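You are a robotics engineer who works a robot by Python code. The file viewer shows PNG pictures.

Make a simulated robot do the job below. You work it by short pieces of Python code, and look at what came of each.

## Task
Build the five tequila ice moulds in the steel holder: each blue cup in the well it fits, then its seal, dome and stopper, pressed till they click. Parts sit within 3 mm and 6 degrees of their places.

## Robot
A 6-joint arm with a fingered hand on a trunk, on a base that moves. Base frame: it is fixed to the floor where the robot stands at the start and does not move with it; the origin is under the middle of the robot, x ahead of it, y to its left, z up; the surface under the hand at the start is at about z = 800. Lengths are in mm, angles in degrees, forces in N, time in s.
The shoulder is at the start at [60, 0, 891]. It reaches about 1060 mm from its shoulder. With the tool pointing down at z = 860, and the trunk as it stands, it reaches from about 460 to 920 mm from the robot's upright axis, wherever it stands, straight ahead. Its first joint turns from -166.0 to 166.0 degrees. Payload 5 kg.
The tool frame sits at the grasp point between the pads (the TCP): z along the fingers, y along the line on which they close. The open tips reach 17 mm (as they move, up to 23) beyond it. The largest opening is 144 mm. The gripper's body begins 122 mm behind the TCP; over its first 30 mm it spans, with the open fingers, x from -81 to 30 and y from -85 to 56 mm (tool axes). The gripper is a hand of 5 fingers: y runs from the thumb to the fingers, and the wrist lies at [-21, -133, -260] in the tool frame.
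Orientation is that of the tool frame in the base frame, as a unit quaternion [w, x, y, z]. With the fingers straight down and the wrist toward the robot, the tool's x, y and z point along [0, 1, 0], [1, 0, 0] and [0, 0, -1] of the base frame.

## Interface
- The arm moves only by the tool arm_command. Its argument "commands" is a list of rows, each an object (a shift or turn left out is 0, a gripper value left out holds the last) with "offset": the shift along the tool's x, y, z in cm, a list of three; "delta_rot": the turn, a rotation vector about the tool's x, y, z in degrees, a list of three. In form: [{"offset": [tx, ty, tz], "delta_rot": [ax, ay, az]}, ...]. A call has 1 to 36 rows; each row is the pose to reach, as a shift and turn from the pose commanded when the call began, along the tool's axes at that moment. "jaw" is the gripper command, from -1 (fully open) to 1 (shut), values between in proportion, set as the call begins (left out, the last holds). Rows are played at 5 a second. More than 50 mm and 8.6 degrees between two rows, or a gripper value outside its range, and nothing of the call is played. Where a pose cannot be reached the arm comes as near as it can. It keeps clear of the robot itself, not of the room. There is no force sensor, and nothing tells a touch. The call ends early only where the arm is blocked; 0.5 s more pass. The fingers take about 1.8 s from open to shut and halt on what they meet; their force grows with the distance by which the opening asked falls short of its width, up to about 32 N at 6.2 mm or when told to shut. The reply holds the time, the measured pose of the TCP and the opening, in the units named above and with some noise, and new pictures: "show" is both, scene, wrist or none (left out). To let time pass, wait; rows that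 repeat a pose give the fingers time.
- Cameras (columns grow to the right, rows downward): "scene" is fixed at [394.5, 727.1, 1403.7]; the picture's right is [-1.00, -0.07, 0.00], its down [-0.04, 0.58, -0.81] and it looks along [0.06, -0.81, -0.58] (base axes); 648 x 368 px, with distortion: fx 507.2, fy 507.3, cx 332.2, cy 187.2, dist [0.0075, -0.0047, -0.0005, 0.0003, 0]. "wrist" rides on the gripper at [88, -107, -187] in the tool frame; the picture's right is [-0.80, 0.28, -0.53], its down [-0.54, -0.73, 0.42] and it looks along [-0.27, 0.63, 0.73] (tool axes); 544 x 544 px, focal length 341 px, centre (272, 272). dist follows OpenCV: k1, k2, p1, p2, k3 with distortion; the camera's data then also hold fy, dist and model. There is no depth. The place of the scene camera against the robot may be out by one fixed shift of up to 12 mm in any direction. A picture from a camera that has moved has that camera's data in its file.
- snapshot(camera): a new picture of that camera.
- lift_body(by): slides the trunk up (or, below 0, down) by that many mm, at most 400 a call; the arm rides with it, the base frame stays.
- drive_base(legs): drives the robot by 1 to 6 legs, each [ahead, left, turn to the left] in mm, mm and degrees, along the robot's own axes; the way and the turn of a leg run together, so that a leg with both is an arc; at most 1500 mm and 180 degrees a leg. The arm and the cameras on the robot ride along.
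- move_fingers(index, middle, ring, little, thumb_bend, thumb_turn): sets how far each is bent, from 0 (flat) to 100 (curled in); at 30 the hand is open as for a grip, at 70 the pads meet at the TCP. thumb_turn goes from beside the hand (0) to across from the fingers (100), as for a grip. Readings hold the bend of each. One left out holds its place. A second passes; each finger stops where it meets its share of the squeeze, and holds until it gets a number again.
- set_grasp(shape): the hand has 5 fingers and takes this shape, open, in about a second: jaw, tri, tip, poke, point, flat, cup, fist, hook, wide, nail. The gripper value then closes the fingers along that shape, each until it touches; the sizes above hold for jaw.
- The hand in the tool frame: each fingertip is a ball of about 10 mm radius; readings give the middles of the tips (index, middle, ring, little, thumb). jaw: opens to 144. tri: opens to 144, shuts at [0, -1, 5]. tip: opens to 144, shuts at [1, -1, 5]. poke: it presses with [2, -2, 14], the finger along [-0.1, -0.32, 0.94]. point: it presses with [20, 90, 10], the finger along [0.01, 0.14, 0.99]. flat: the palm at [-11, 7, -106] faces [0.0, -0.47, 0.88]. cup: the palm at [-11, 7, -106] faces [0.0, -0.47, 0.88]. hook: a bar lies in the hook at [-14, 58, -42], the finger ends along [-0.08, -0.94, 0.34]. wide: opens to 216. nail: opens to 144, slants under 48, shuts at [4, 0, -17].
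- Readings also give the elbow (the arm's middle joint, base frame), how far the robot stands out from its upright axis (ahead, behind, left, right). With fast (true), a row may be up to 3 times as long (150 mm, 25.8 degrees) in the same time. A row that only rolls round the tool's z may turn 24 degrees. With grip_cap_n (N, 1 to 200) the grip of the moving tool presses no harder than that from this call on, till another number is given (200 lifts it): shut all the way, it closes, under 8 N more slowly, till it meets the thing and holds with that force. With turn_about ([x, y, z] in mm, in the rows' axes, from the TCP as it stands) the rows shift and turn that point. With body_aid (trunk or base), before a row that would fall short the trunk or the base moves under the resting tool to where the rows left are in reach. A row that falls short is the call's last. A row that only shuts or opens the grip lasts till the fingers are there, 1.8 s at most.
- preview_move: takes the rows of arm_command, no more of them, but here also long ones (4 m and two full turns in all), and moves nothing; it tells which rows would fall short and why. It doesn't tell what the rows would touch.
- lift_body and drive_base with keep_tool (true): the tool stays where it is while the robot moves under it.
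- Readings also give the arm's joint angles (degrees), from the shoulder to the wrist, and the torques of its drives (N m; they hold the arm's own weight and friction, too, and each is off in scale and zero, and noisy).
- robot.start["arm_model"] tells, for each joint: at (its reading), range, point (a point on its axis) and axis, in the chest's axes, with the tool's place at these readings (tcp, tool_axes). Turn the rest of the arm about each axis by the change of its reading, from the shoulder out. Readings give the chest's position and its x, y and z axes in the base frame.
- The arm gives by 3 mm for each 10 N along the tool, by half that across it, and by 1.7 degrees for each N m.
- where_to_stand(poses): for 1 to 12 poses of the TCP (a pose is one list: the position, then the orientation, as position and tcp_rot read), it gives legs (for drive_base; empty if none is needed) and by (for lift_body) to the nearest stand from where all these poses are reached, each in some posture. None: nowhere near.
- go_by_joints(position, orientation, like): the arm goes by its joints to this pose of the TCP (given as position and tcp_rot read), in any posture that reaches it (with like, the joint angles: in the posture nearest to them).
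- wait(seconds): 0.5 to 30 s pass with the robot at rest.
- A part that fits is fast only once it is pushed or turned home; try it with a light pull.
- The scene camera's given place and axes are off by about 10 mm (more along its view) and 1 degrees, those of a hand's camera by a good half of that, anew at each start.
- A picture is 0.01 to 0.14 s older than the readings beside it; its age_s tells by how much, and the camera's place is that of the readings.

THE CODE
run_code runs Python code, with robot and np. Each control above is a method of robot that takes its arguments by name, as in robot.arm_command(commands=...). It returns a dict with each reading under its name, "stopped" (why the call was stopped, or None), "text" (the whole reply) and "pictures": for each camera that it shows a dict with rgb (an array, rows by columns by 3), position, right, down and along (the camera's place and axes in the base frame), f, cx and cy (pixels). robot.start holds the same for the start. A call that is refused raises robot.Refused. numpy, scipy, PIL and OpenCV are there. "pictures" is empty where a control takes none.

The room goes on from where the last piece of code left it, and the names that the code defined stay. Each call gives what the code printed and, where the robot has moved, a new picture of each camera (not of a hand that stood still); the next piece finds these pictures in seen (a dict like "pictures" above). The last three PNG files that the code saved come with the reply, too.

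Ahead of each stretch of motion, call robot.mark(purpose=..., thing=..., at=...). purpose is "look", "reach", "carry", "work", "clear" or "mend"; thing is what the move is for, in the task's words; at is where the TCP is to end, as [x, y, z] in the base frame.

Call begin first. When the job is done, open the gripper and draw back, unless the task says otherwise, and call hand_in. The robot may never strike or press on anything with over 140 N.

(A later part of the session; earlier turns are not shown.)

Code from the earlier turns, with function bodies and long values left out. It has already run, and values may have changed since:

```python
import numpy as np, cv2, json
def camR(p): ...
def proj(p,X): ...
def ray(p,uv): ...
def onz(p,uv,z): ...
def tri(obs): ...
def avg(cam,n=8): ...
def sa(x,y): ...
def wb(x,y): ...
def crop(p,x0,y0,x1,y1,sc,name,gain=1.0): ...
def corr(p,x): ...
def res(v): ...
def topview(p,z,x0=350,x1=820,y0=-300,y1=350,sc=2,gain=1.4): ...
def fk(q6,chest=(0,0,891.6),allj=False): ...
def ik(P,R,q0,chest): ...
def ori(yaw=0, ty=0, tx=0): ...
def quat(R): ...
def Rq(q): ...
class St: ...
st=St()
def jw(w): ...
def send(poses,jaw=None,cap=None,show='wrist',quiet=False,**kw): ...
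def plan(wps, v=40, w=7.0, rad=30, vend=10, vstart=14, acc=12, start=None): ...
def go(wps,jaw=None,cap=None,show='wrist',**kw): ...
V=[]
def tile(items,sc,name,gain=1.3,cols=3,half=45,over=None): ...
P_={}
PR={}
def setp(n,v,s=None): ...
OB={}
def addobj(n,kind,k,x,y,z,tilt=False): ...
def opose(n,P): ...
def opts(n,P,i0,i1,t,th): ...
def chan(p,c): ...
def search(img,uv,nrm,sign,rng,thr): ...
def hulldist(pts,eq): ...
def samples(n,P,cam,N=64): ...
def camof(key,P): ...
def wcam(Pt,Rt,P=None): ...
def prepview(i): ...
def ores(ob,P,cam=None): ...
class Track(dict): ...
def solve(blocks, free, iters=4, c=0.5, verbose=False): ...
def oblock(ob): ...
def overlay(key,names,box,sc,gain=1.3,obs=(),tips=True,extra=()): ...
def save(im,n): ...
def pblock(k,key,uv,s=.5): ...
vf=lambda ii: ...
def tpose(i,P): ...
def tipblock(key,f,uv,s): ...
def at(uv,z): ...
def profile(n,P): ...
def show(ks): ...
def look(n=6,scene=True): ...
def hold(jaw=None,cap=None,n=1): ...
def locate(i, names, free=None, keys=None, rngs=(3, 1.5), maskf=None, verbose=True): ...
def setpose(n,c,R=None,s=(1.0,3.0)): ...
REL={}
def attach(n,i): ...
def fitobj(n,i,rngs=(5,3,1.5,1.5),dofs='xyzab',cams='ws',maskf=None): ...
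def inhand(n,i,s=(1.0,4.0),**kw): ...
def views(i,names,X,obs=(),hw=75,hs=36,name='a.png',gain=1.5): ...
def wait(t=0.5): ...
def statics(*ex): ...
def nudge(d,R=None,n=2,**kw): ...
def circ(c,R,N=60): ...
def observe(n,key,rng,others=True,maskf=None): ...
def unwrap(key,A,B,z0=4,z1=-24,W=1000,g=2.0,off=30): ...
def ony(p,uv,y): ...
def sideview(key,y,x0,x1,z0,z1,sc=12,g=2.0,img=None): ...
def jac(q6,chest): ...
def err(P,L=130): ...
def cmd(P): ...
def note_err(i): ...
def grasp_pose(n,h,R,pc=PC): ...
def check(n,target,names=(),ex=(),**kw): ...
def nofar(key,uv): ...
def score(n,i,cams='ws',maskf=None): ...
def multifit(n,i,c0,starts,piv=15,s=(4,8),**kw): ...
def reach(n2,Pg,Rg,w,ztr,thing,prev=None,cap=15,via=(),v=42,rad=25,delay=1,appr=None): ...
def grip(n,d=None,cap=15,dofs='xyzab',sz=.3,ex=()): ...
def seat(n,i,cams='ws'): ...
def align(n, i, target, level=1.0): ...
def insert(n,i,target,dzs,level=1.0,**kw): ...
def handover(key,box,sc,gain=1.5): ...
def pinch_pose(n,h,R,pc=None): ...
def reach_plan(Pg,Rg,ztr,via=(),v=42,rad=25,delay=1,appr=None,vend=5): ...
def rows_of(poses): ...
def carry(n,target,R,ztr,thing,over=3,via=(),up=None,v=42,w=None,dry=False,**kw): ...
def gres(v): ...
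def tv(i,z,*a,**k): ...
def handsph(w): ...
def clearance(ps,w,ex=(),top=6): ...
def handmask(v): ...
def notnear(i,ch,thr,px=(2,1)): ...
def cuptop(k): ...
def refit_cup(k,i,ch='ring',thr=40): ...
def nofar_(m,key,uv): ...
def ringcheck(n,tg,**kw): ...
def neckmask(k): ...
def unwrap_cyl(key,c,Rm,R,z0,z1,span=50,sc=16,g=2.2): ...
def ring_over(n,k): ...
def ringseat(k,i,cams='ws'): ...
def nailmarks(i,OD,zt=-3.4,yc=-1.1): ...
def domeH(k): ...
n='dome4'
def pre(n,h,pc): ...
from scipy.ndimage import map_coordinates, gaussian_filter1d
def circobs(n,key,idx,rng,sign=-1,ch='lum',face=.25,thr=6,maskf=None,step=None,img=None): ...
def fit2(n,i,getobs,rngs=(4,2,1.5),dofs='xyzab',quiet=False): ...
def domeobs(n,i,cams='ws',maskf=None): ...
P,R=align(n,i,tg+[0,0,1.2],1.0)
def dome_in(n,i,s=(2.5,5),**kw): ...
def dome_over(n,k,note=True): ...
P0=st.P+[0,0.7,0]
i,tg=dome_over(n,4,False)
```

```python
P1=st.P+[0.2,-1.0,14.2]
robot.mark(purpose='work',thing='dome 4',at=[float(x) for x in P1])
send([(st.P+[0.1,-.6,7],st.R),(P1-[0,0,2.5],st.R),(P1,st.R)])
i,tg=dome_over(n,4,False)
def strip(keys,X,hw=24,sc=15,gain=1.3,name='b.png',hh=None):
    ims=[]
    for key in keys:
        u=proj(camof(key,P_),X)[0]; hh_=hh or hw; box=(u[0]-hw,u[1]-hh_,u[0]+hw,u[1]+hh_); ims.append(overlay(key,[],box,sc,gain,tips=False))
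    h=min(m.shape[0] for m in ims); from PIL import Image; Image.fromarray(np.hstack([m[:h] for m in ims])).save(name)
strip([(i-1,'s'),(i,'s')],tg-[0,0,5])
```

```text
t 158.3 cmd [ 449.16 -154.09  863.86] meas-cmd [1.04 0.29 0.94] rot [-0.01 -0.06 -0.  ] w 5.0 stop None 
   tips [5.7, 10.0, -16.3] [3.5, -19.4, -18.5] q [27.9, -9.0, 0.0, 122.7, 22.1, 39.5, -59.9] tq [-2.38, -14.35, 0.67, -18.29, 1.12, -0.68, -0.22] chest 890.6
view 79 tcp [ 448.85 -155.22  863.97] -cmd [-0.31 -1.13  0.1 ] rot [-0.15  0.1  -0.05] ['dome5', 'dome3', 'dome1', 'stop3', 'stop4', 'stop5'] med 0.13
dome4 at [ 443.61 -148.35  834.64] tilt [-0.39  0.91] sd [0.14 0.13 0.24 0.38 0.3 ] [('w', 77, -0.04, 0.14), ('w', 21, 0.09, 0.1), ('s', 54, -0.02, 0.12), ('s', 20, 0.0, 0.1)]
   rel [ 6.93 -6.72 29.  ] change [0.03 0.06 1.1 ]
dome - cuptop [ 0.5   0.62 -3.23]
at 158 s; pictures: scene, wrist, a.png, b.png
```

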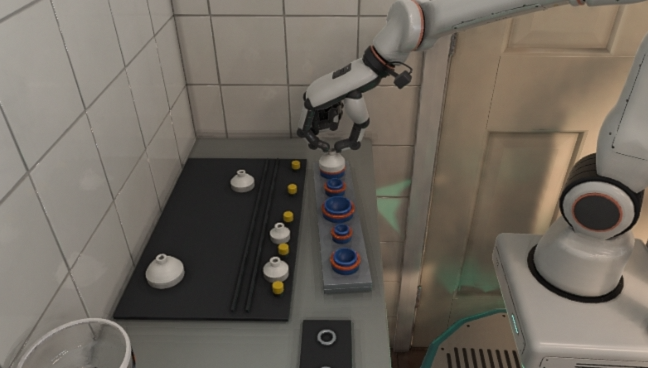

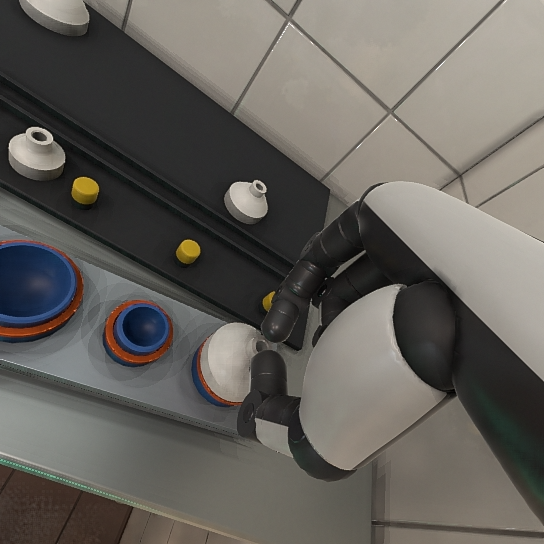

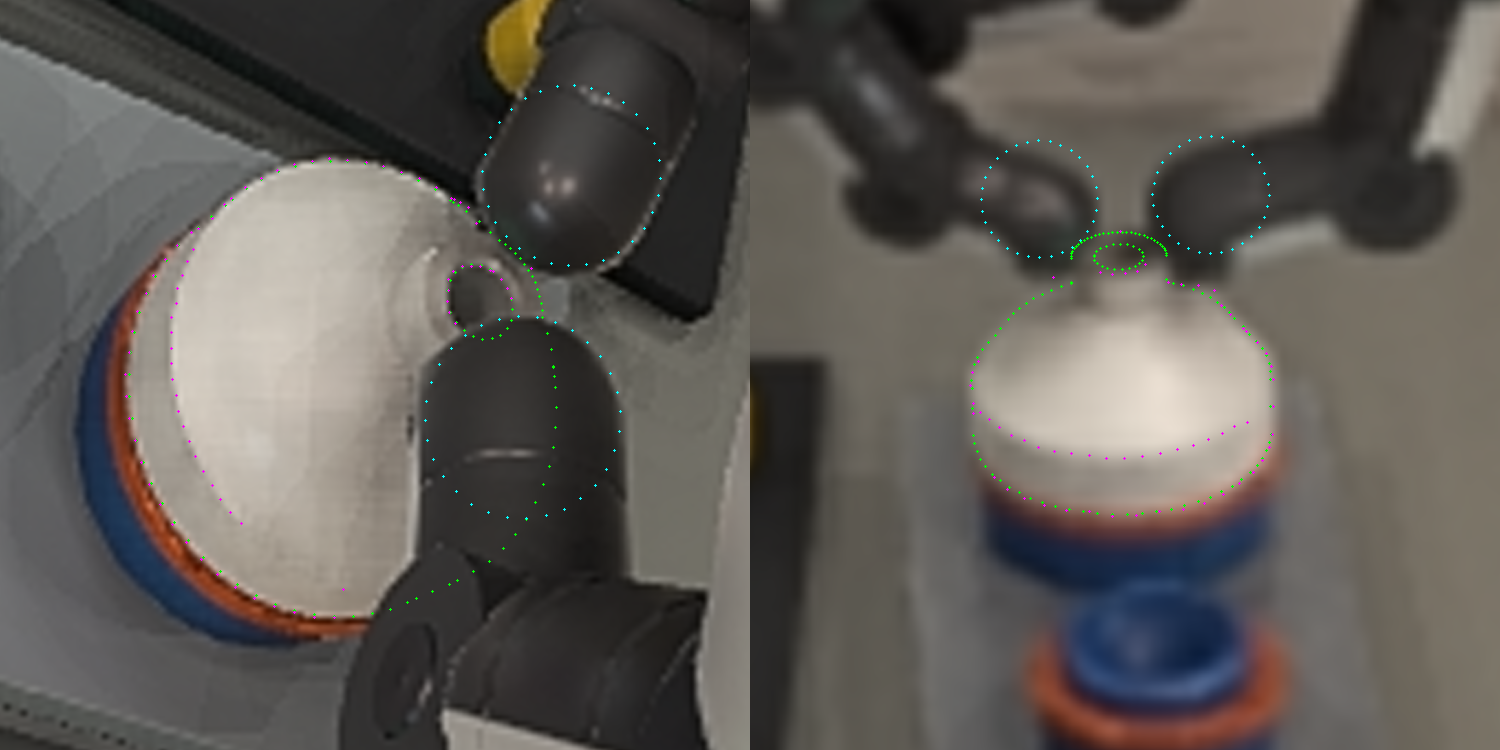

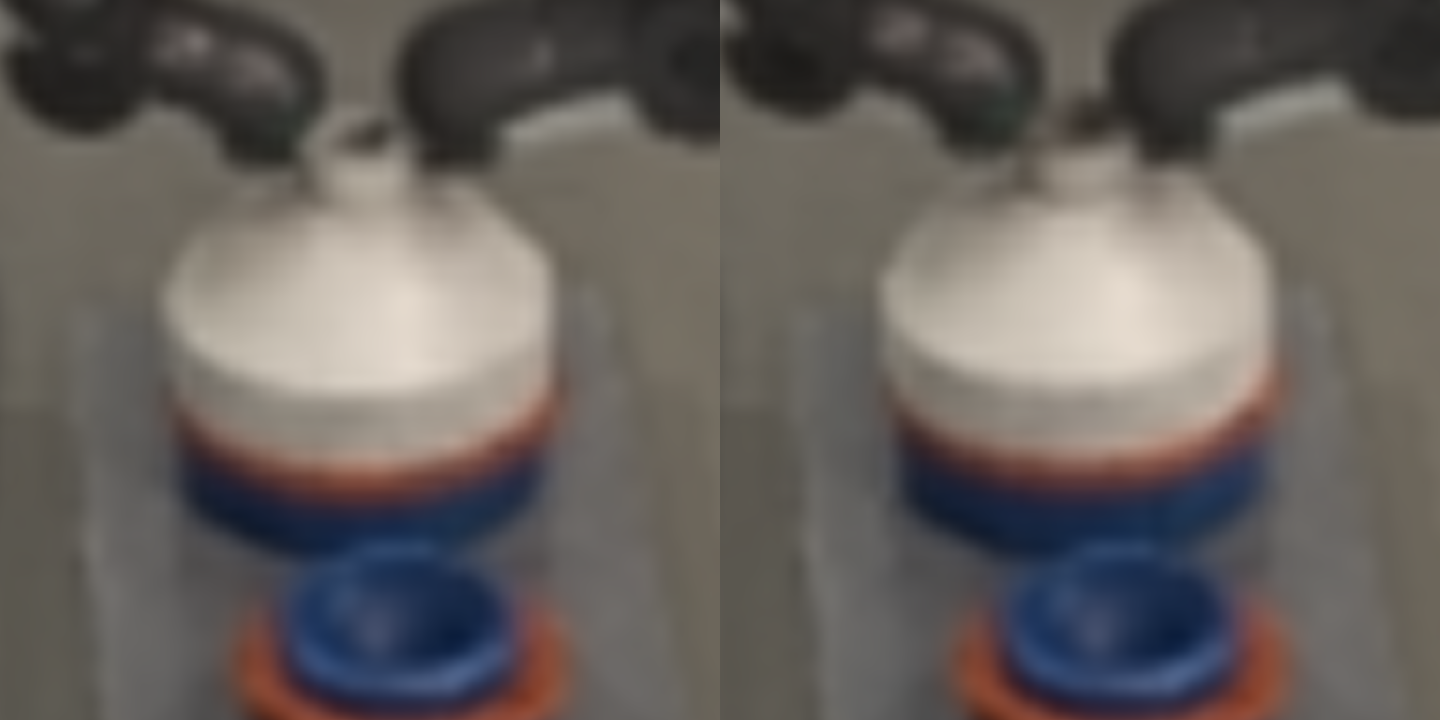

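```python
def bandz(i,k,c=None,key='w',R=None,zr=(820,848)):
    # mean colour profile up the near side of the stack
    cam=camof((i,key),P_); c=opose('cup%s'%k,P_)[0] if c is None else c; R=P_['rR%s'%k]-.3 if R is None else R
    a0=np.arctan2(*(cam['position']-c)[[1,0]]); zs=np.arange(*zr,.1); im=np.asarray(V[i][key]['rgb'],np.float32); out=[]
    for a in a0+np.radians(np.arange(-40,41,2.5) if key=='s' else np.arange(-55,6,2)):
        uv=proj(cam,np.c_[np.full(len(zs),c[0]+R*np.cos(a)),np.full(len(zs),c[1]+R*np.sin(a)),zs])
        out.append(np.stack([map_coordinates(im[...,j],[uv[:,1],uv[:,0]],order=1) for j in range(3)],1))
    return zs,np.array(out)
def bands(i,k,c=None):
    s=''
    for key in 'ws':
        zs,o=bandz(i,k,c,key); p=o.mean(0); rb=p[:,0]-p[:,2]; m=rb.argmax(); lo=rb[:m].min()
        z_rb=zs[np.where(rb[:m]<(rb[m]+lo)/2)[0][-1]]
        b=p[:,2]; j=m+np.argmax(gaussian_filter1d(b,4,order=1)[m:]); s+=' | %s: seal/cup edge %.1f dome edge %.1f gap %.1f'%(key,z_rb,zs[j],zs[j]-z_rb)
    print(i,s)
for j in (76,77,78,79): bands(j,4)
from PIL import Image
Image.fromarray(np.hstack([cv2.resize(np.clip(bandz(j,4)[1].transpose(1,0,2)[::-1]*1.3,0,255).astype(np.uint8),(360,560)) for j in (76,77,78,79)])).save('b.png')
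```

```text
76  | w: seal/cup edge 827.8 dome edge 837.3 gap 9.5 | s: seal/cup edge 827.1 dome edge 836.9 gap 9.8
77  | w: seal/cup edge 827.9 dome edge 834.0 gap 6.1 | s: seal/cup edge 826.8 dome edge 832.9 gap 6.1
78  | w: seal/cup edge 827.4 dome edge 833.3 gap 5.9 | s: seal/cup edge 826.5 dome edge 832.3 gap 5.8
79  | w: seal/cup edge 827.6 dome edge 834.2 gap 6.6 | s: seal/cup edge 828.2 dome edge 834.1 gap 5.9
at 158 s; pictures: b.png
```

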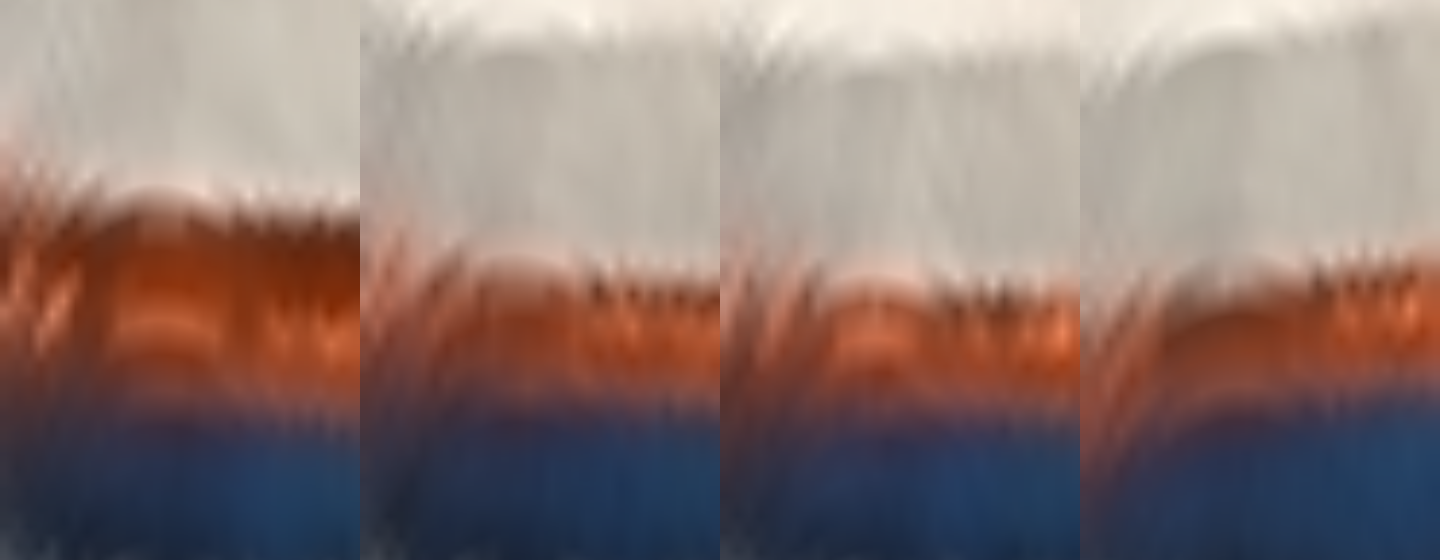

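```python
send([(st.P+[-0.2,-0.4,3.5],st.R)])
i,tg=dome_over(n,4,False); bands(i,4,opose(n,P_)[0]); bands(i-2,4,opose(n,P_)[0])
strip([(i-2,'s'),(i,'s')],tg-[0,0,5])
```

```text
t 159.0 cmd [ 448.96 -154.49  867.36] meas-cmd [-0.46 -2.21 -1.66] rot [-0.01 -0.06 -0.  ] w 5.0 stop None 
   tips [5.7, 10.0, -16.3] [3.5, -19.4, -18.5] q [28.1, -9.2, 0.0, 122.4, 21.7, 40.1, -59.9] tq [-2.54, -13.96, 0.52, -19.23, 1.17, -0.52, -0.2] chest 890.6
view 80 tcp [ 448.51 -156.23  867.77] -cmd [-0.45 -1.74  0.4 ] rot [-0.13  0.13 -0.04] ['dome5', 'dome3', 'dome1', 'stop3', 'stop4', 'stop5'] med 0.13
dome4 at [ 443.52 -148.92  837.89] tilt [0.66 0.97] sd [0.16 0.13 0.25 0.38 0.3 ] [('w', 80, -0.1, 0.17), ('w', 20, 0.19, 0.19), ('s', 54, -0.14, 0.25), ('s', 20, -0.1, 0.1)]
   rel [ 7.37 -6.49 29.57] change [0.44 0.23 0.57]
dome - cuptop [0.41 0.05 0.02]
80  | w: seal/cup edge 831.8 dome edge 838.1 gap 6.3 | s: seal/cup edge 831.8 dome edge 837.3 gap 5.5
78  | w: seal/cup edge 827.0 dome edge 832.9 gap 5.9 | s: seal/cup edge 826.5 dome edge 832.3 gap 5.8
at 159 s; pictures: scene, wrist, a.png, b.png
```

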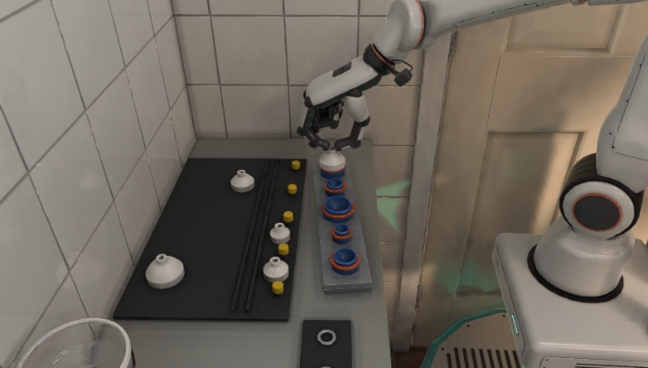

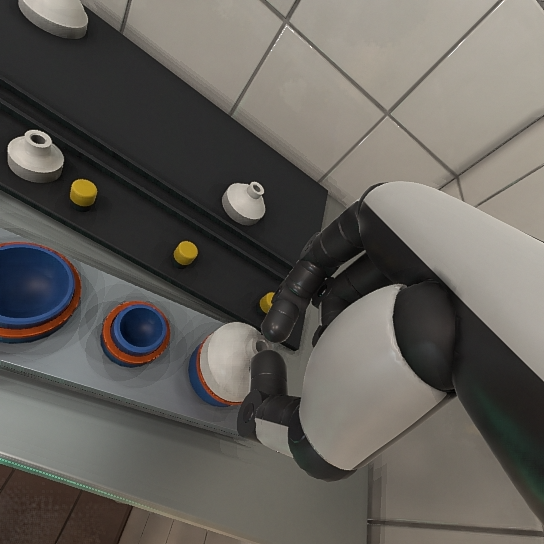

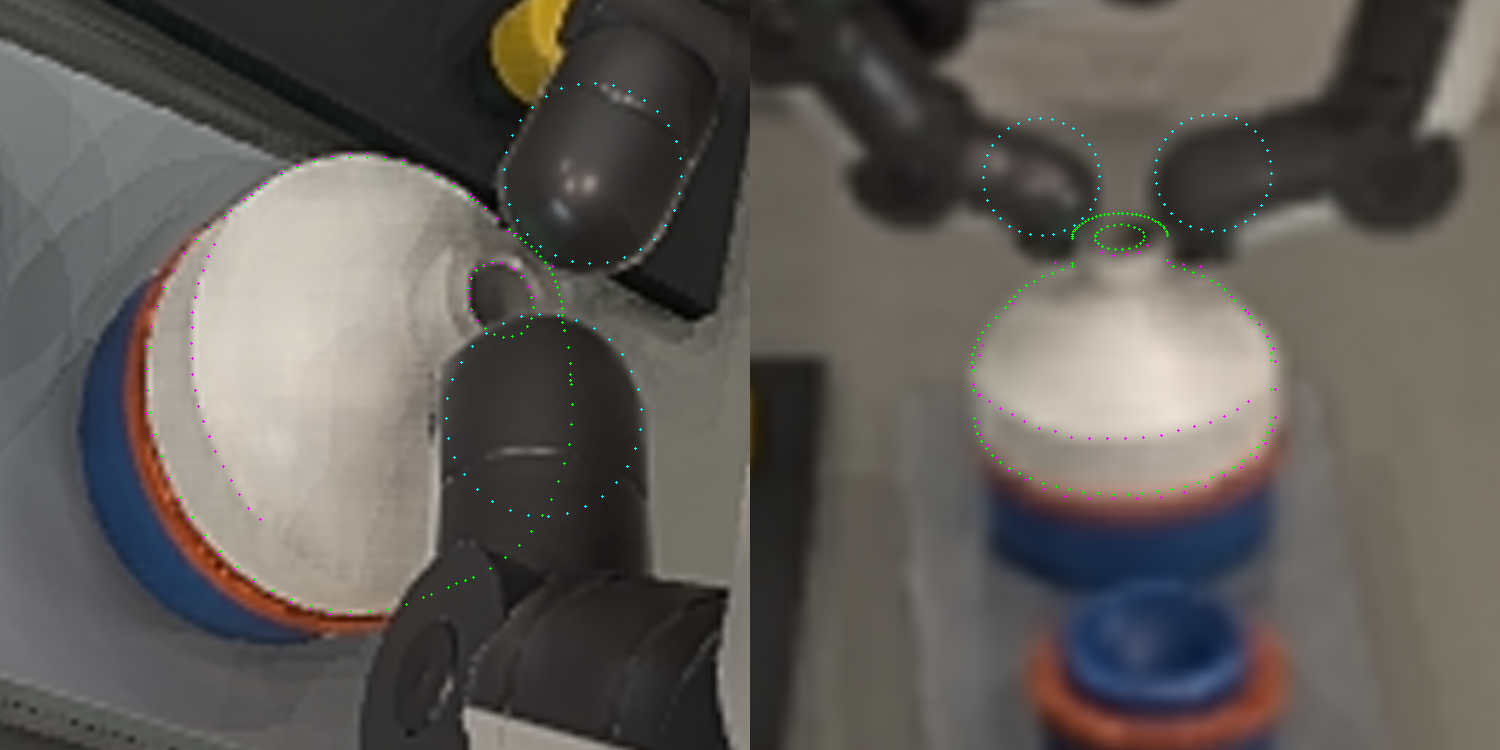

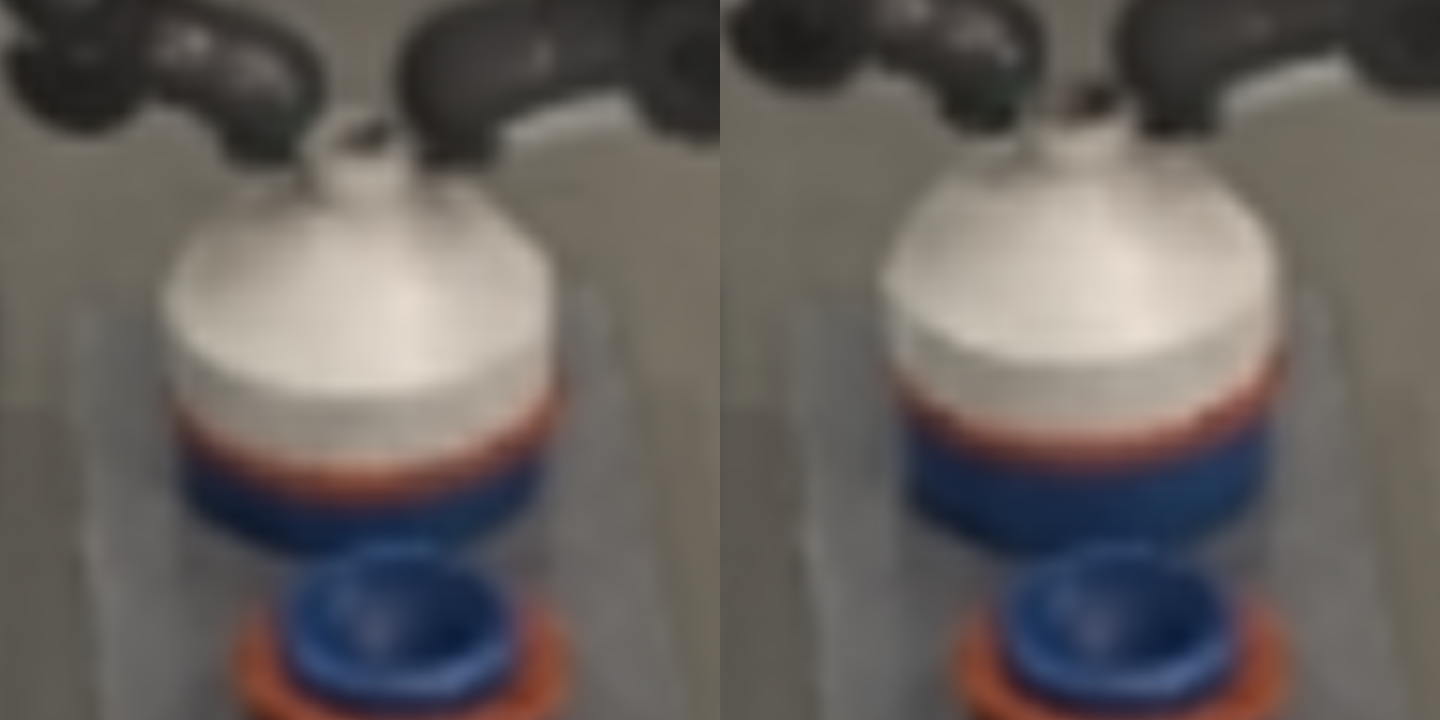

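```python
robot.mark(purpose='work',thing='dome 4',at=[float(x) for x in st.P+[0,0,-7.2]])
send([(st.P+[-.1,0,z],st.R) for z in (-4,-7.2)])
i=look(8); locate(i,statics(n)); dome_in(n,i); print('dome - cuptop',opose(n,P_)[0]-cuptop(4)); OB[n]['placed']=True
NAIL=np.array([4.0,-3.6,-3.4]); ENG=5.2
def to_dome(k,R,w=23,ztr=882,via=(),dry=False,delay=1):
    n='dome%d'%k; Pg=cmd(opose(n,P_)[0]+[0,0,domeH(k)-ENG]-R@NAIL)
    ps=reach_plan(Pg,R,ztr,via=via,v=40,rad=22,delay=delay)
    print(len(ps),clearance(ps[delay+2:],w,[]))
    if dry: return ps
    robot.mark(purpose='reach',thing='dome %d'%k,at=[float(x) for x in Pg]); send(ps,jaw=jw(w),cap=10); return n
ps=to_dome(2,ori(0),dry=True); print(np.array([p for p,_ in ps]).round(0))
```

```text
t 159.7 cmd [ 448.86 -154.49  860.16] meas-cmd [ 1.04 -1.21  2.84] rot [-0.01 -0.06 -0.  ] w 5.3 stop None 
   tips [5.7, 10.0, -16.3] [3.5, -19.4, -18.5] q [28.1, -8.9, 0.0, 122.9, 22.7, 39.3, -60.4] tq [-1.52, -11.41, 0.3, -17.66, 0.76, -0.79, -0.34] chest 890.8
view 81 tcp [ 448.46 -156.05  862.48] -cmd [-0.4  -1.56  2.32] rot [-0.07  0.06 -0.06] ['dome5', 'dome3', 'dome1', 'stop3', 'stop4', 'stop5'] med 0.14
dome4 at [ 443.06 -148.73  833.16] tilt [0.41 1.13] sd [0.14 0.13 0.23 0.39 0.29] [('w', 80, -0.05, 0.12), ('w', 21, 0.2, 0.2), ('s', 62, 0.05, 0.19), ('s', 21, -0.0, 0.1)]
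   rel [ 7.34 -6.91 28.99] change [-0.03 -0.43 -0.58]
dome - cuptop [-0.05  0.24 -4.71]
14 {'dome2': (0.0, 10, 9), 'ribA': (18.4, 10, 0), 'ribB': (22.4, 10, 2), 'dome4': (24.3, 0, 9), 'stop2': (27.6, 10, 9), 'stop1': (29.2, 10, 9)}
[[ 449. -154.  860.]
 [ 449. -154.  868.]
 [ 450. -149.  881.]
 [ 457. -119.  882.]
 [ 467.  -82.  882.]
 [ 476.  -45.  882.]
 [ 485.   -7.  882.]
 [ 494.   30.  882.]
 [ 504.   68.  882.]
 [ 513.  105.  882.]
 [ 520.  134.  873.]
 [ 521.  137.  848.]
 [ 521.  137.  831.]
 [ 521.  137.  827.]]
at 160 s; pictures: scene, wrist
```

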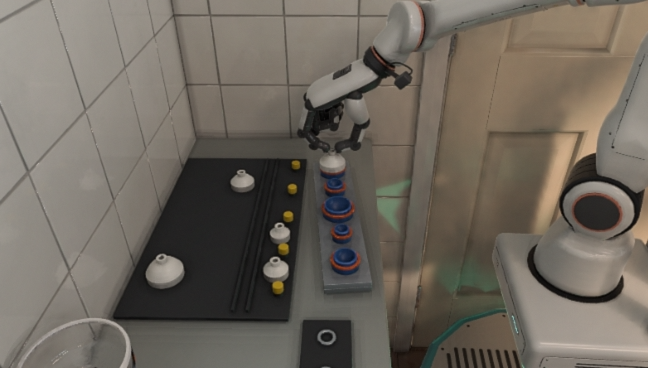

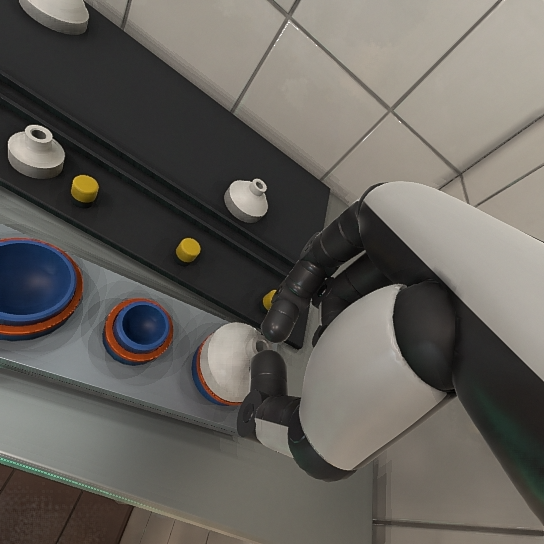

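```python
n=to_dome(2,ori(0))
i,d=pre(n,domeH(2)-ENG,NAIL)
```

```text
14 {'dome2': (0.0, 10, 9), 'ribA': (18.4, 10, 0), 'ribB': (22.4, 10, 2), 'dome4': (24.3, 0, 9), 'stop2': (27.6, 10, 9), 'stop1': (29.2, 10, 9)}
t 163.9 cmd [520.72 136.79 826.54] meas-cmd [ 0.48  1.21 -0.34] rot [-0.32  0.    0.  ] w 24.6 stop None 
   tips [3.0, 21.3, -16.8] [3.1, -23.2, -18.1] q [-15.7, 1.6, 0.0, 116.1, -29.2, 32.3, 22.9] tq [-1.73, -19.16, 0.85, -18.06, -0.58, -1.47, -0.22] chest 891.1
view 82 tcp [520.23 137.4  825.85] -cmd [-0.49  0.61 -0.69] rot [-0.31  0.33 -0.02] ['dome5', 'stop1', 'stop3', 'stop4', 'stop5'] med 0.12
dome2 at [516.34 140.39 805.45] tilt [-0.06  0.23] sd [0.12 0.11 0.17 0.24 0.22] [('w', 97, 0.15), ('s', 70, 0.12)]
shift wanted [-0.31 -1.03  0.7 ] tool [-1.03 -0.32 -0.69]
at 164 s; pictures: scene, wrist, a.png
```

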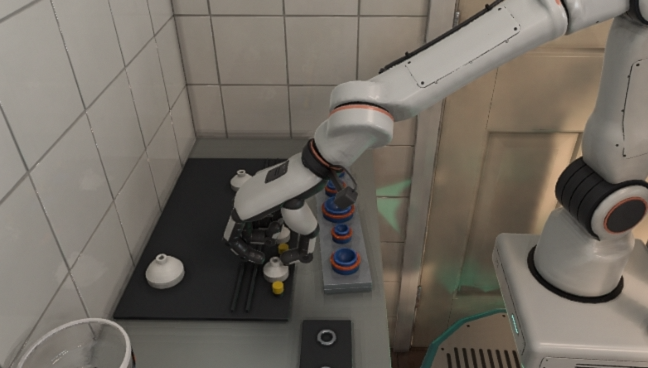

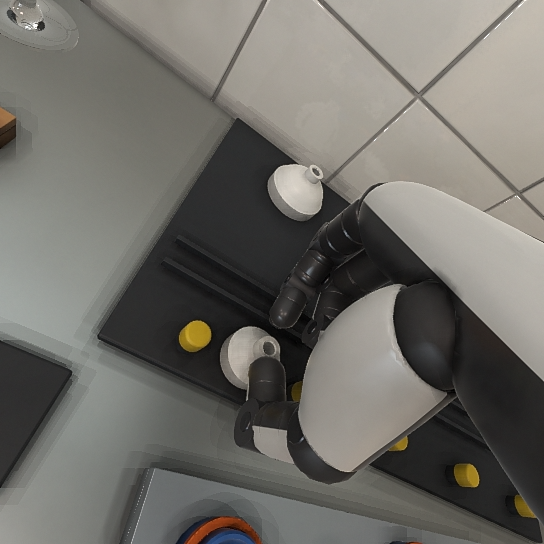

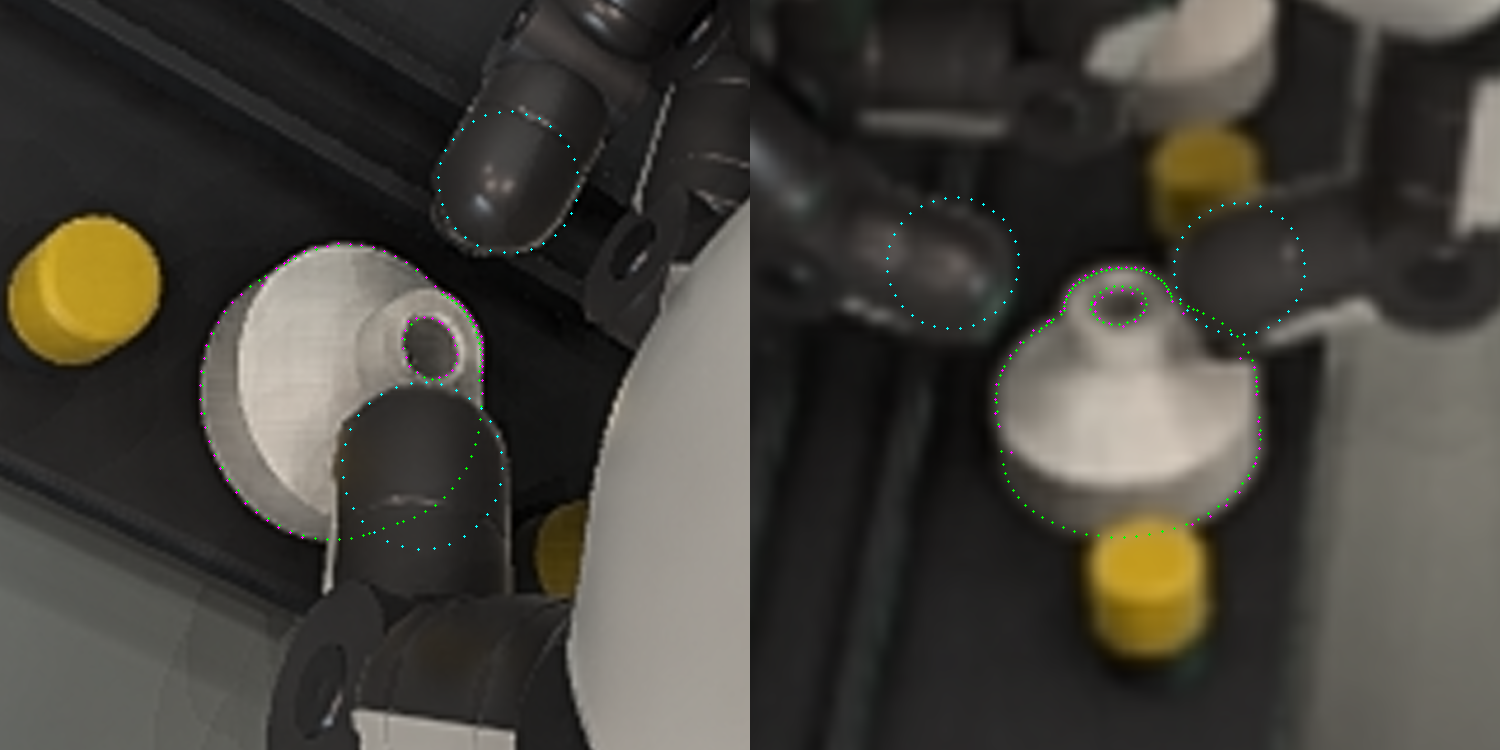

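```python
def dome_grip(n,d,cap=6):
    if np.linalg.norm(d)>.8: send([(st.P+d,st.R)],quiet=True)
    hold(jaw=1,cap=cap)
    i=look(10)
    try: locate(i,statics(n))
    except Exception as e: print('no statics',e)
    c,R=opose(n,P_); setpose(n,c,None,(2,1.)); PR[n+'.z']=(805.44,.3); ob=fit2(n,i,domeobs(n,i)); attach(n,i); print('rel',REL[n][0],'spout top in tool z',REL[n][0][2]-domeH(n[-1]))
    views(i,[n],opose(n,P_)[0]+[0,0,20],ob,hw=70,hs=32,gain=1.2); return i
i=dome_grip(n,d)
```

```text
t 165.8 cmd [520.41 135.76 827.24] meas-cmd [-0.81 -0.66 -0.74] rot [-0.32  0.    0.  ] w 9.0 stop None 
   tips [3.8, 13.0, -15.5] [3.2, -17.4, -18.4] q [-15.5, 1.5, 0.0, 116.1, -29.0, 32.3, 22.6] tq [-1.9, -18.57, 0.29, -17.93, -0.74, -1.2, -0.32] chest 891.1
view 83 tcp [520.05 135.9  826.61] -cmd [-0.36  0.14 -0.63] rot [-0.31  0.25 -0.04] ['dome5', 'stop1', 'stop4', 'stop5'] med 0.11
dome2 at [518.01 140.93 805.34] tilt [-0.22  0.37] sd [0.14 0.15 0.23 0.48 0.37] [('w', 66, -0.03, 0.08), ('w', 22, 0.11, 0.11), ('s', 29, -0.09, 0.12), ('s', 18, -0.1, 0.1)]
rel [ 5.14 -1.95 21.26] spout top in tool z -8.445242057044535
at 166 s; pictures: scene, wrist, a.png
```

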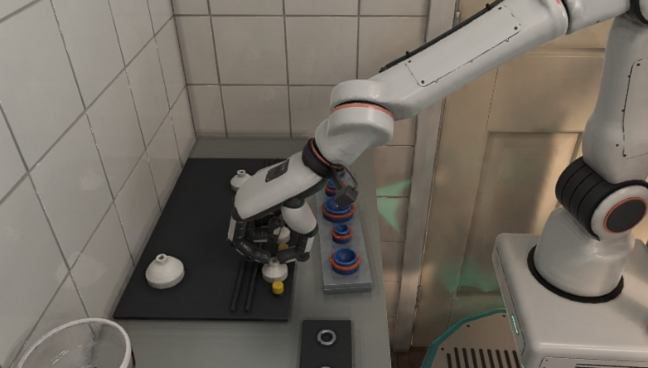

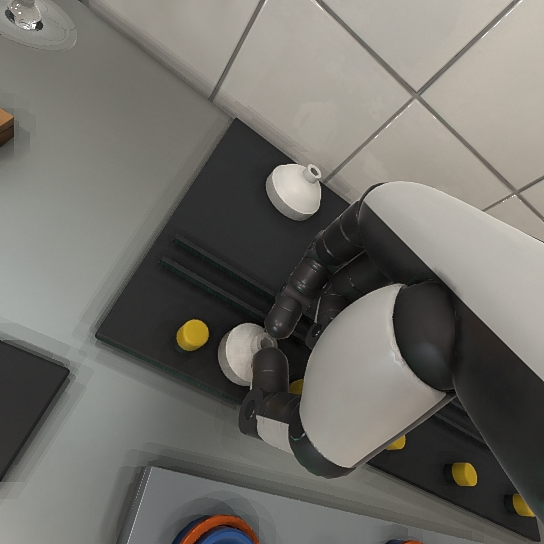

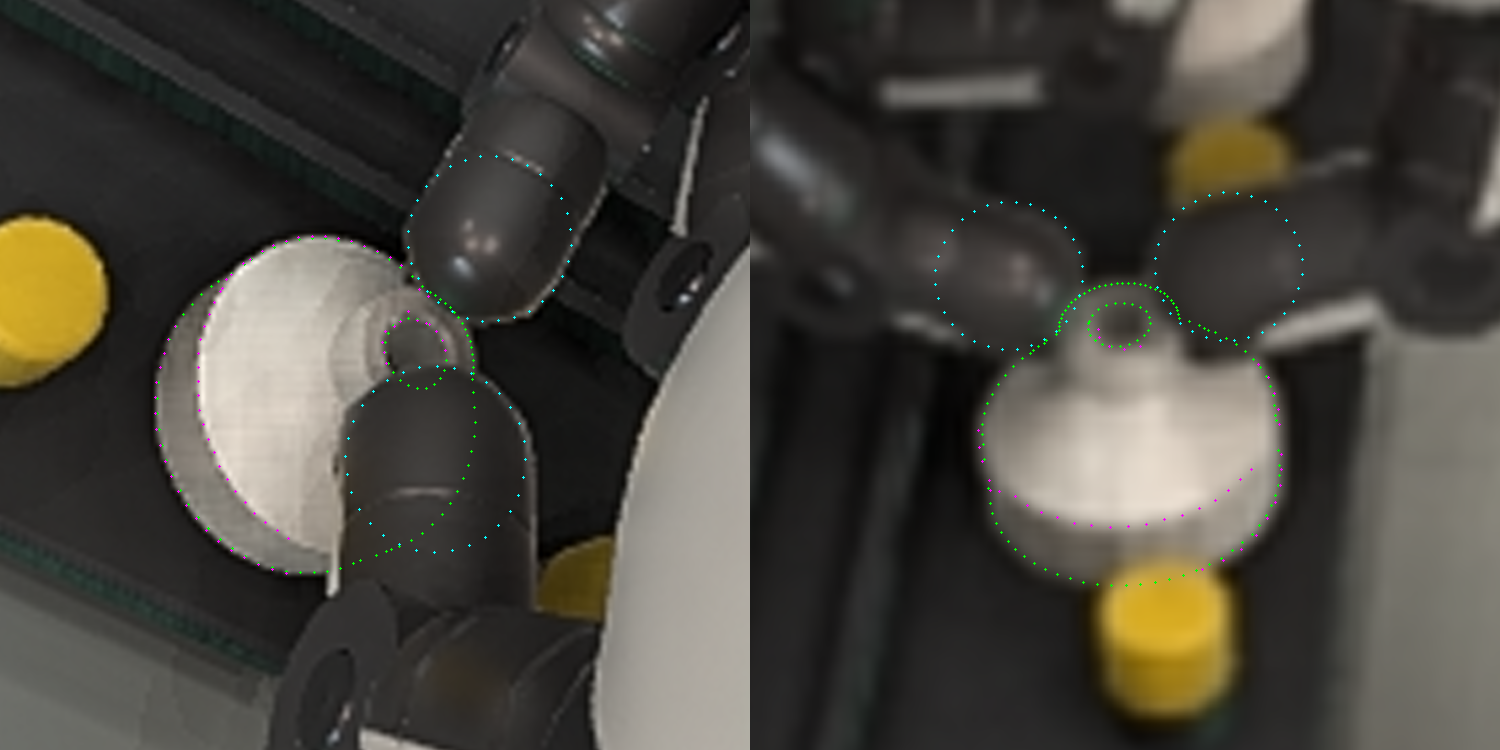

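```python
carry(n,cuptop(2),ori(0),876,'dome 2',over=5.5,rad=22,v=36)
i,tg=dome_over(n,2)
```

```text
12 {'ribA': (28.4, 0, 0), 'cup2': (29.7, 11, 9), 'stop2': (29.9, 0, 9), 'ribB': (31.3, 0, 2), 'stop1': (33.4, 0, 9), 'dome4': (33.9, 11, 23)}
t 168.7 cmd [436.46 -84.57 864.09] meas-cmd [-0.06 -0.23 -0.19] rot [0.08 0.08 0.08] w 6.0 stop None 
   tips [4.5, 11.7, -15.9] [3.5, -15.7, -18.5] q [17.8, -13.8, 0.0, 126.0, 9.3, 39.3, -40.9] tq [-2.62, -12.78, 0.32, -18.84, 0.59, -1.13, -0.2] chest 891.1
view 84 tcp [435.68 -85.19 865.15] -cmd [-0.78 -0.61  1.06] rot [-0.15  0.38  0.06] ['dome5', 'dome3', 'dome1', 'stop2', 'stop3', 'stop4'] med 0.15
dome2 at [432.05 -79.3  840.72] tilt [1.37 4.4 ] sd [0.15 0.15 0.24 0.5  0.43] [('w', 67, -0.07, 0.14), ('w', 18, 0.09, 0.09), ('s', 70, 0.06, 0.13), ('s', 13, 0.09, 0.09)]
   rel [ 5.95 -3.46 24.43] change [ 0.81 -1.51  3.18]
dome - cuptop [-1.38  1.26  2.85]
at 169 s; pictures: scene, wrist, a.png
```

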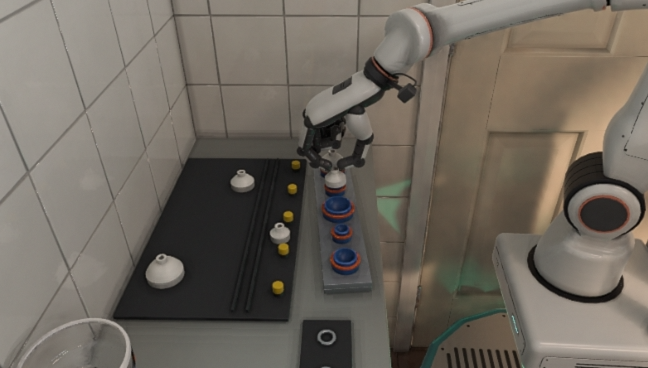

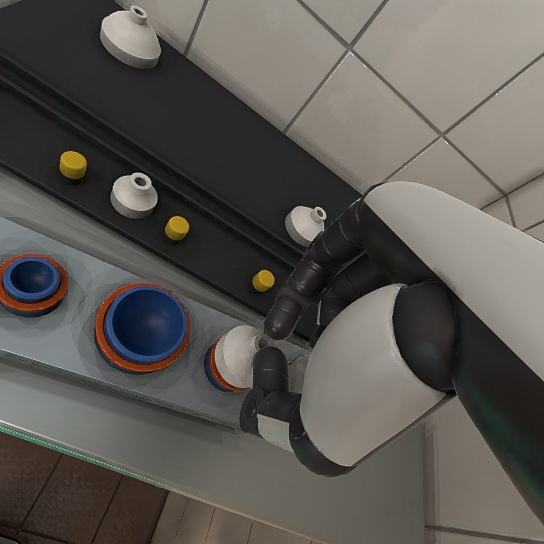

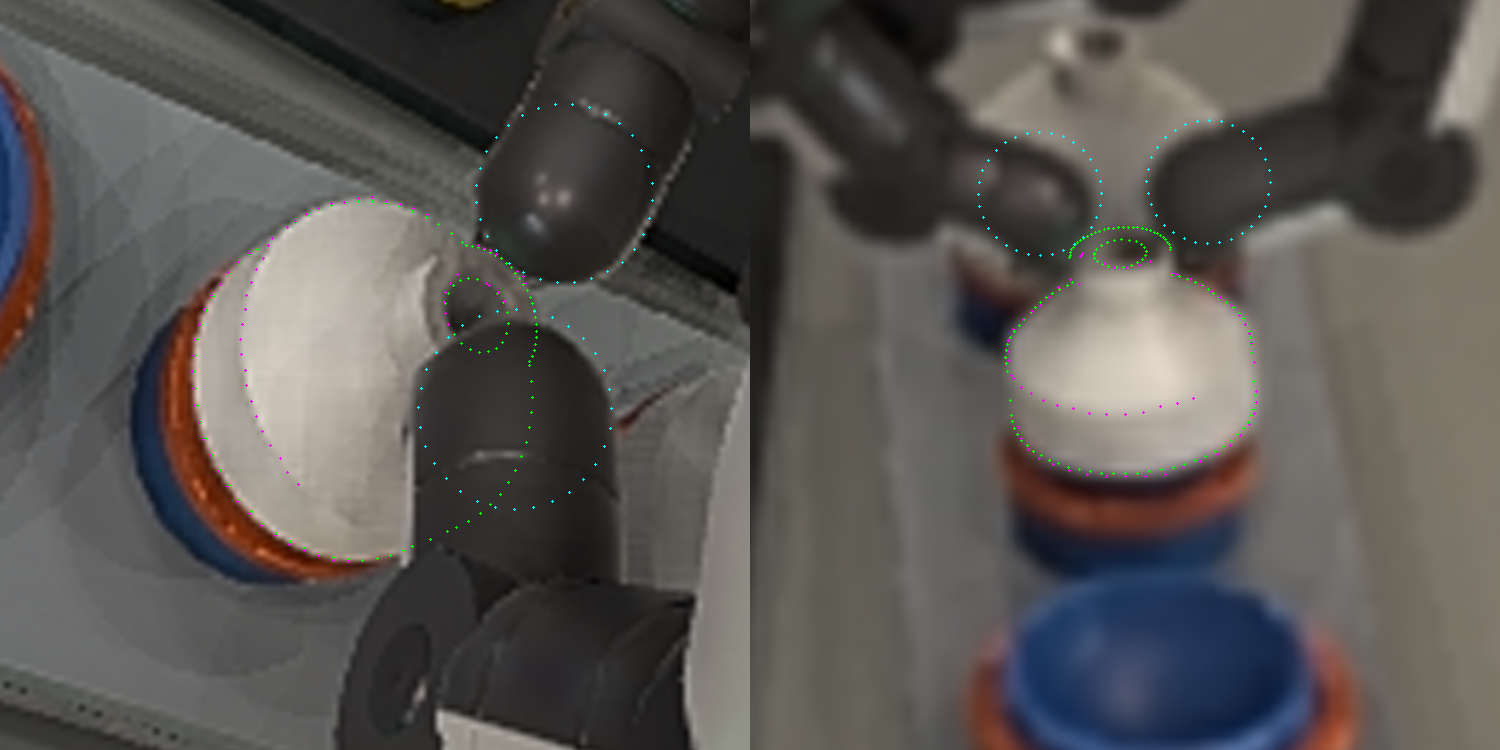

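```python
P,R=align(n,i,tg+[0,0,1.0],0.9); print(P-st.P)
robot.mark(purpose='carry',thing='dome 2',at=[float(x) for x in P])
nudge(P-st.P,R,n=2)
i,tg=dome_over(n,2,False)
```

```text
[-0.32 -0.74 -1.53]
t 169.5 cmd [436.14 -85.31 862.56] meas-cmd [-0.94 -0.19  0.44] rot [-0.31  0.15  0.07] w 6.0 stop None 
   tips [4.6, 13.4, -14.6] [3.5, -15.7, -18.5] q [17.9, -16.4, 0.0, 129.9, 14.2, 33.1, -43.3] tq [-1.67, -11.41, -0.1, -18.35, 0.75, -1.28, -0.34] chest 891.1
view 85 tcp [435.15 -85.91 862.95] -cmd [-0.99 -0.6   0.39] rot [-0.37  0.32  0.1 ] ['dome5', 'dome3', 'dome1', 'stop2', 'stop3', 'stop4'] med 0.16
dome2 at [433.29 -80.63 838.08] tilt [0.12 0.44] sd [0.16 0.15 0.23 0.45 0.41] [('w', 70, -0.08, 0.14), ('w', 19, 0.08, 0.09), ('s', 69, 0.09, 0.18), ('s', 18, -0.0, 0.1)]
   rel [ 5.97 -3.42 24.55] change [0.02 0.05 0.11]
dome - cuptop [-0.13 -0.07  0.2 ]
at 170 s; pictures: scene, wrist, a.png
```

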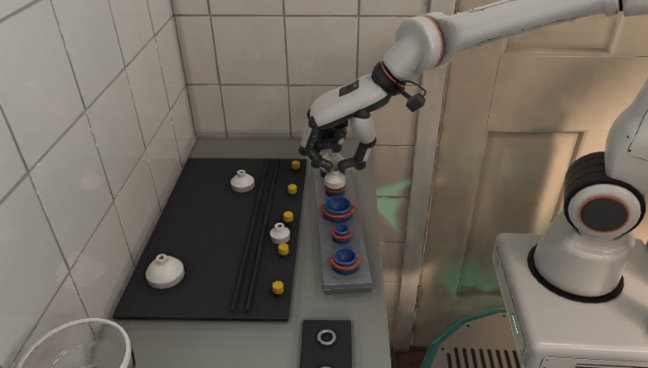

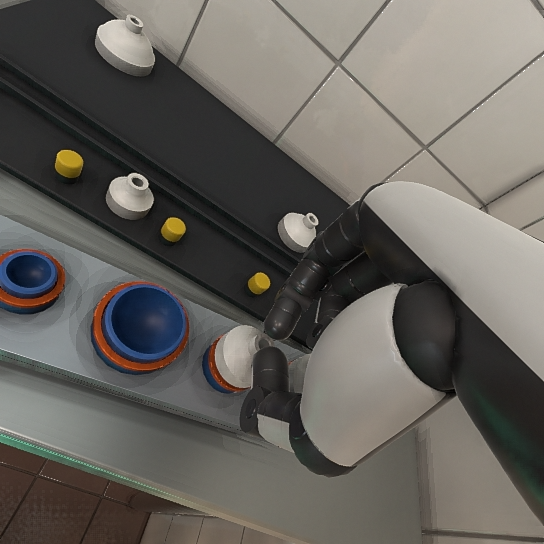

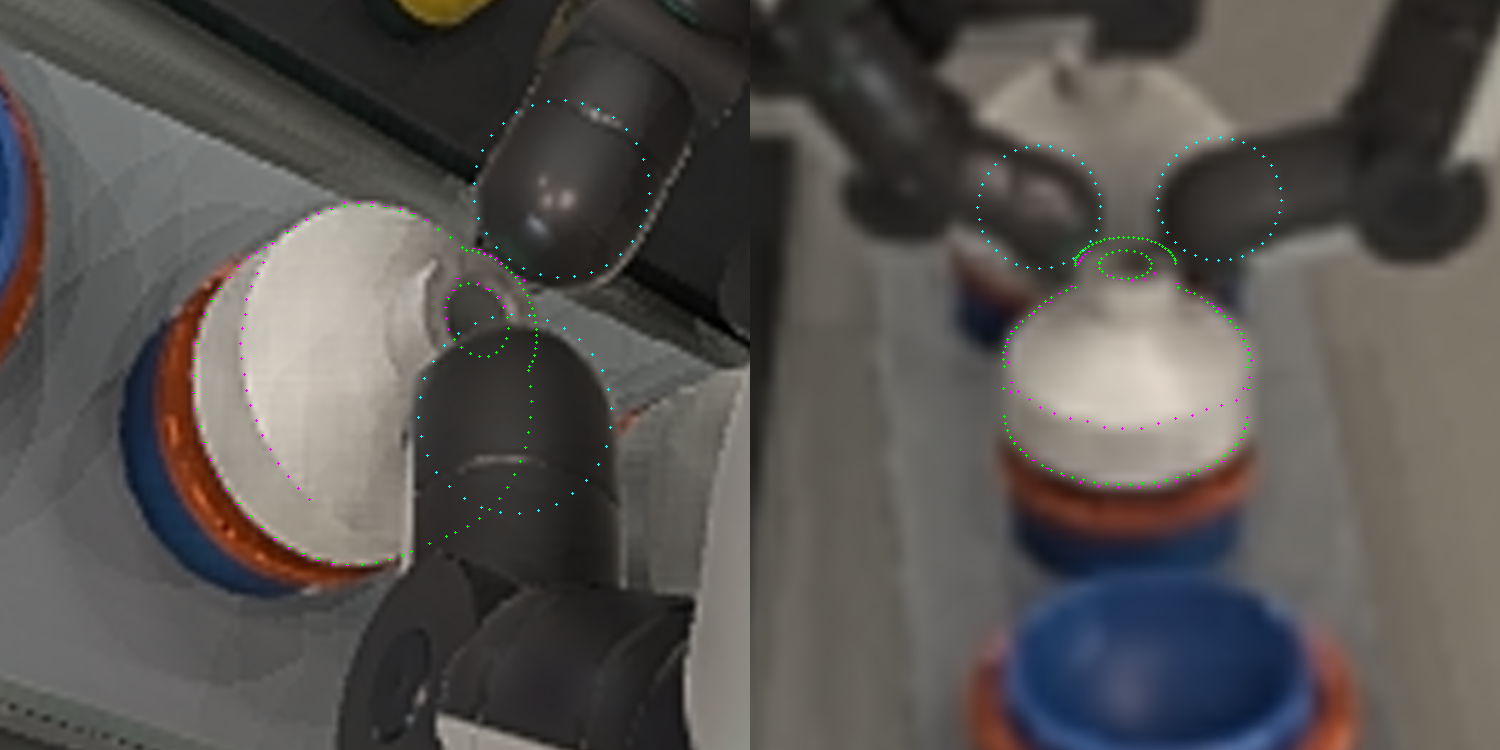

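```python
def dome_press(n,k,i,depth=12.):
    d=cuptop(k)-opose(n,P_)[0]; P0=st.P+[d[0],d[1],0]; z0=d[2]-5.3
    robot.mark(purpose='work',thing='dome %d'%k,at=[float(x) for x in P0+[0,0,z0-depth]])
    st.free=P0+[0,0,z0]
    send([(P0+[0,y,z],st.R) for y,z in ((0,d[2]-1.5),(0,z0+.8),(.3,z0-3),(.6,z0-7.5),(.8,z0-depth+1),(.8,z0-depth))])
    i,tg=dome_over(n,k,False); bands(i,k,opose(n,P_)[0]); return i
i=dome_press(n,2,i)
```

```text
t 171.2 cmd [436.27 -84.44 845.06] meas-cmd [ 1.13 -1.36  9.44] rot [-0.23 -0.42  0.08] w 9.2 stop None 
   tips [4.8, 13.4, -16.8] [2.5, -16.5, -17.6] q [17.9, -15.9, 0.0, 130.8, 16.3, 31.2, -44.4] tq [-2.57, -2.51, 0.19, -7.88, -0.03, 0.46, -0.42] chest 891.2
view 86 tcp [436.22 -86.01 855.62] -cmd [-0.06 -1.57 10.57] rot [-0.31 -0.2   0.02] ['dome5', 'dome3', 'dome1', 'stop2', 'stop3', 'stop4'] med 0.16
dome2 at [434.22 -80.9  832.39] tilt [-0.46  0.7 ] sd [0.17 0.15 0.25 0.47 0.38] [('w', 74, -0.07, 0.14), ('w', 20, 0.0, 0.1), ('s', 64, 0.15, 0.16), ('s', 16, -0.05, 0.05)]
   rel [ 5.73 -3.67 22.88] change [-0.24 -0.26 -1.66]
dome - cuptop [ 0.79 -0.34 -5.49]
86  | w: seal/cup edge 826.3 dome edge 832.2 gap 5.9 | s: seal/cup edge 826.0 dome edge 832.2 gap 6.2
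at 171 s; pictures: scene, wrist, a.png
```

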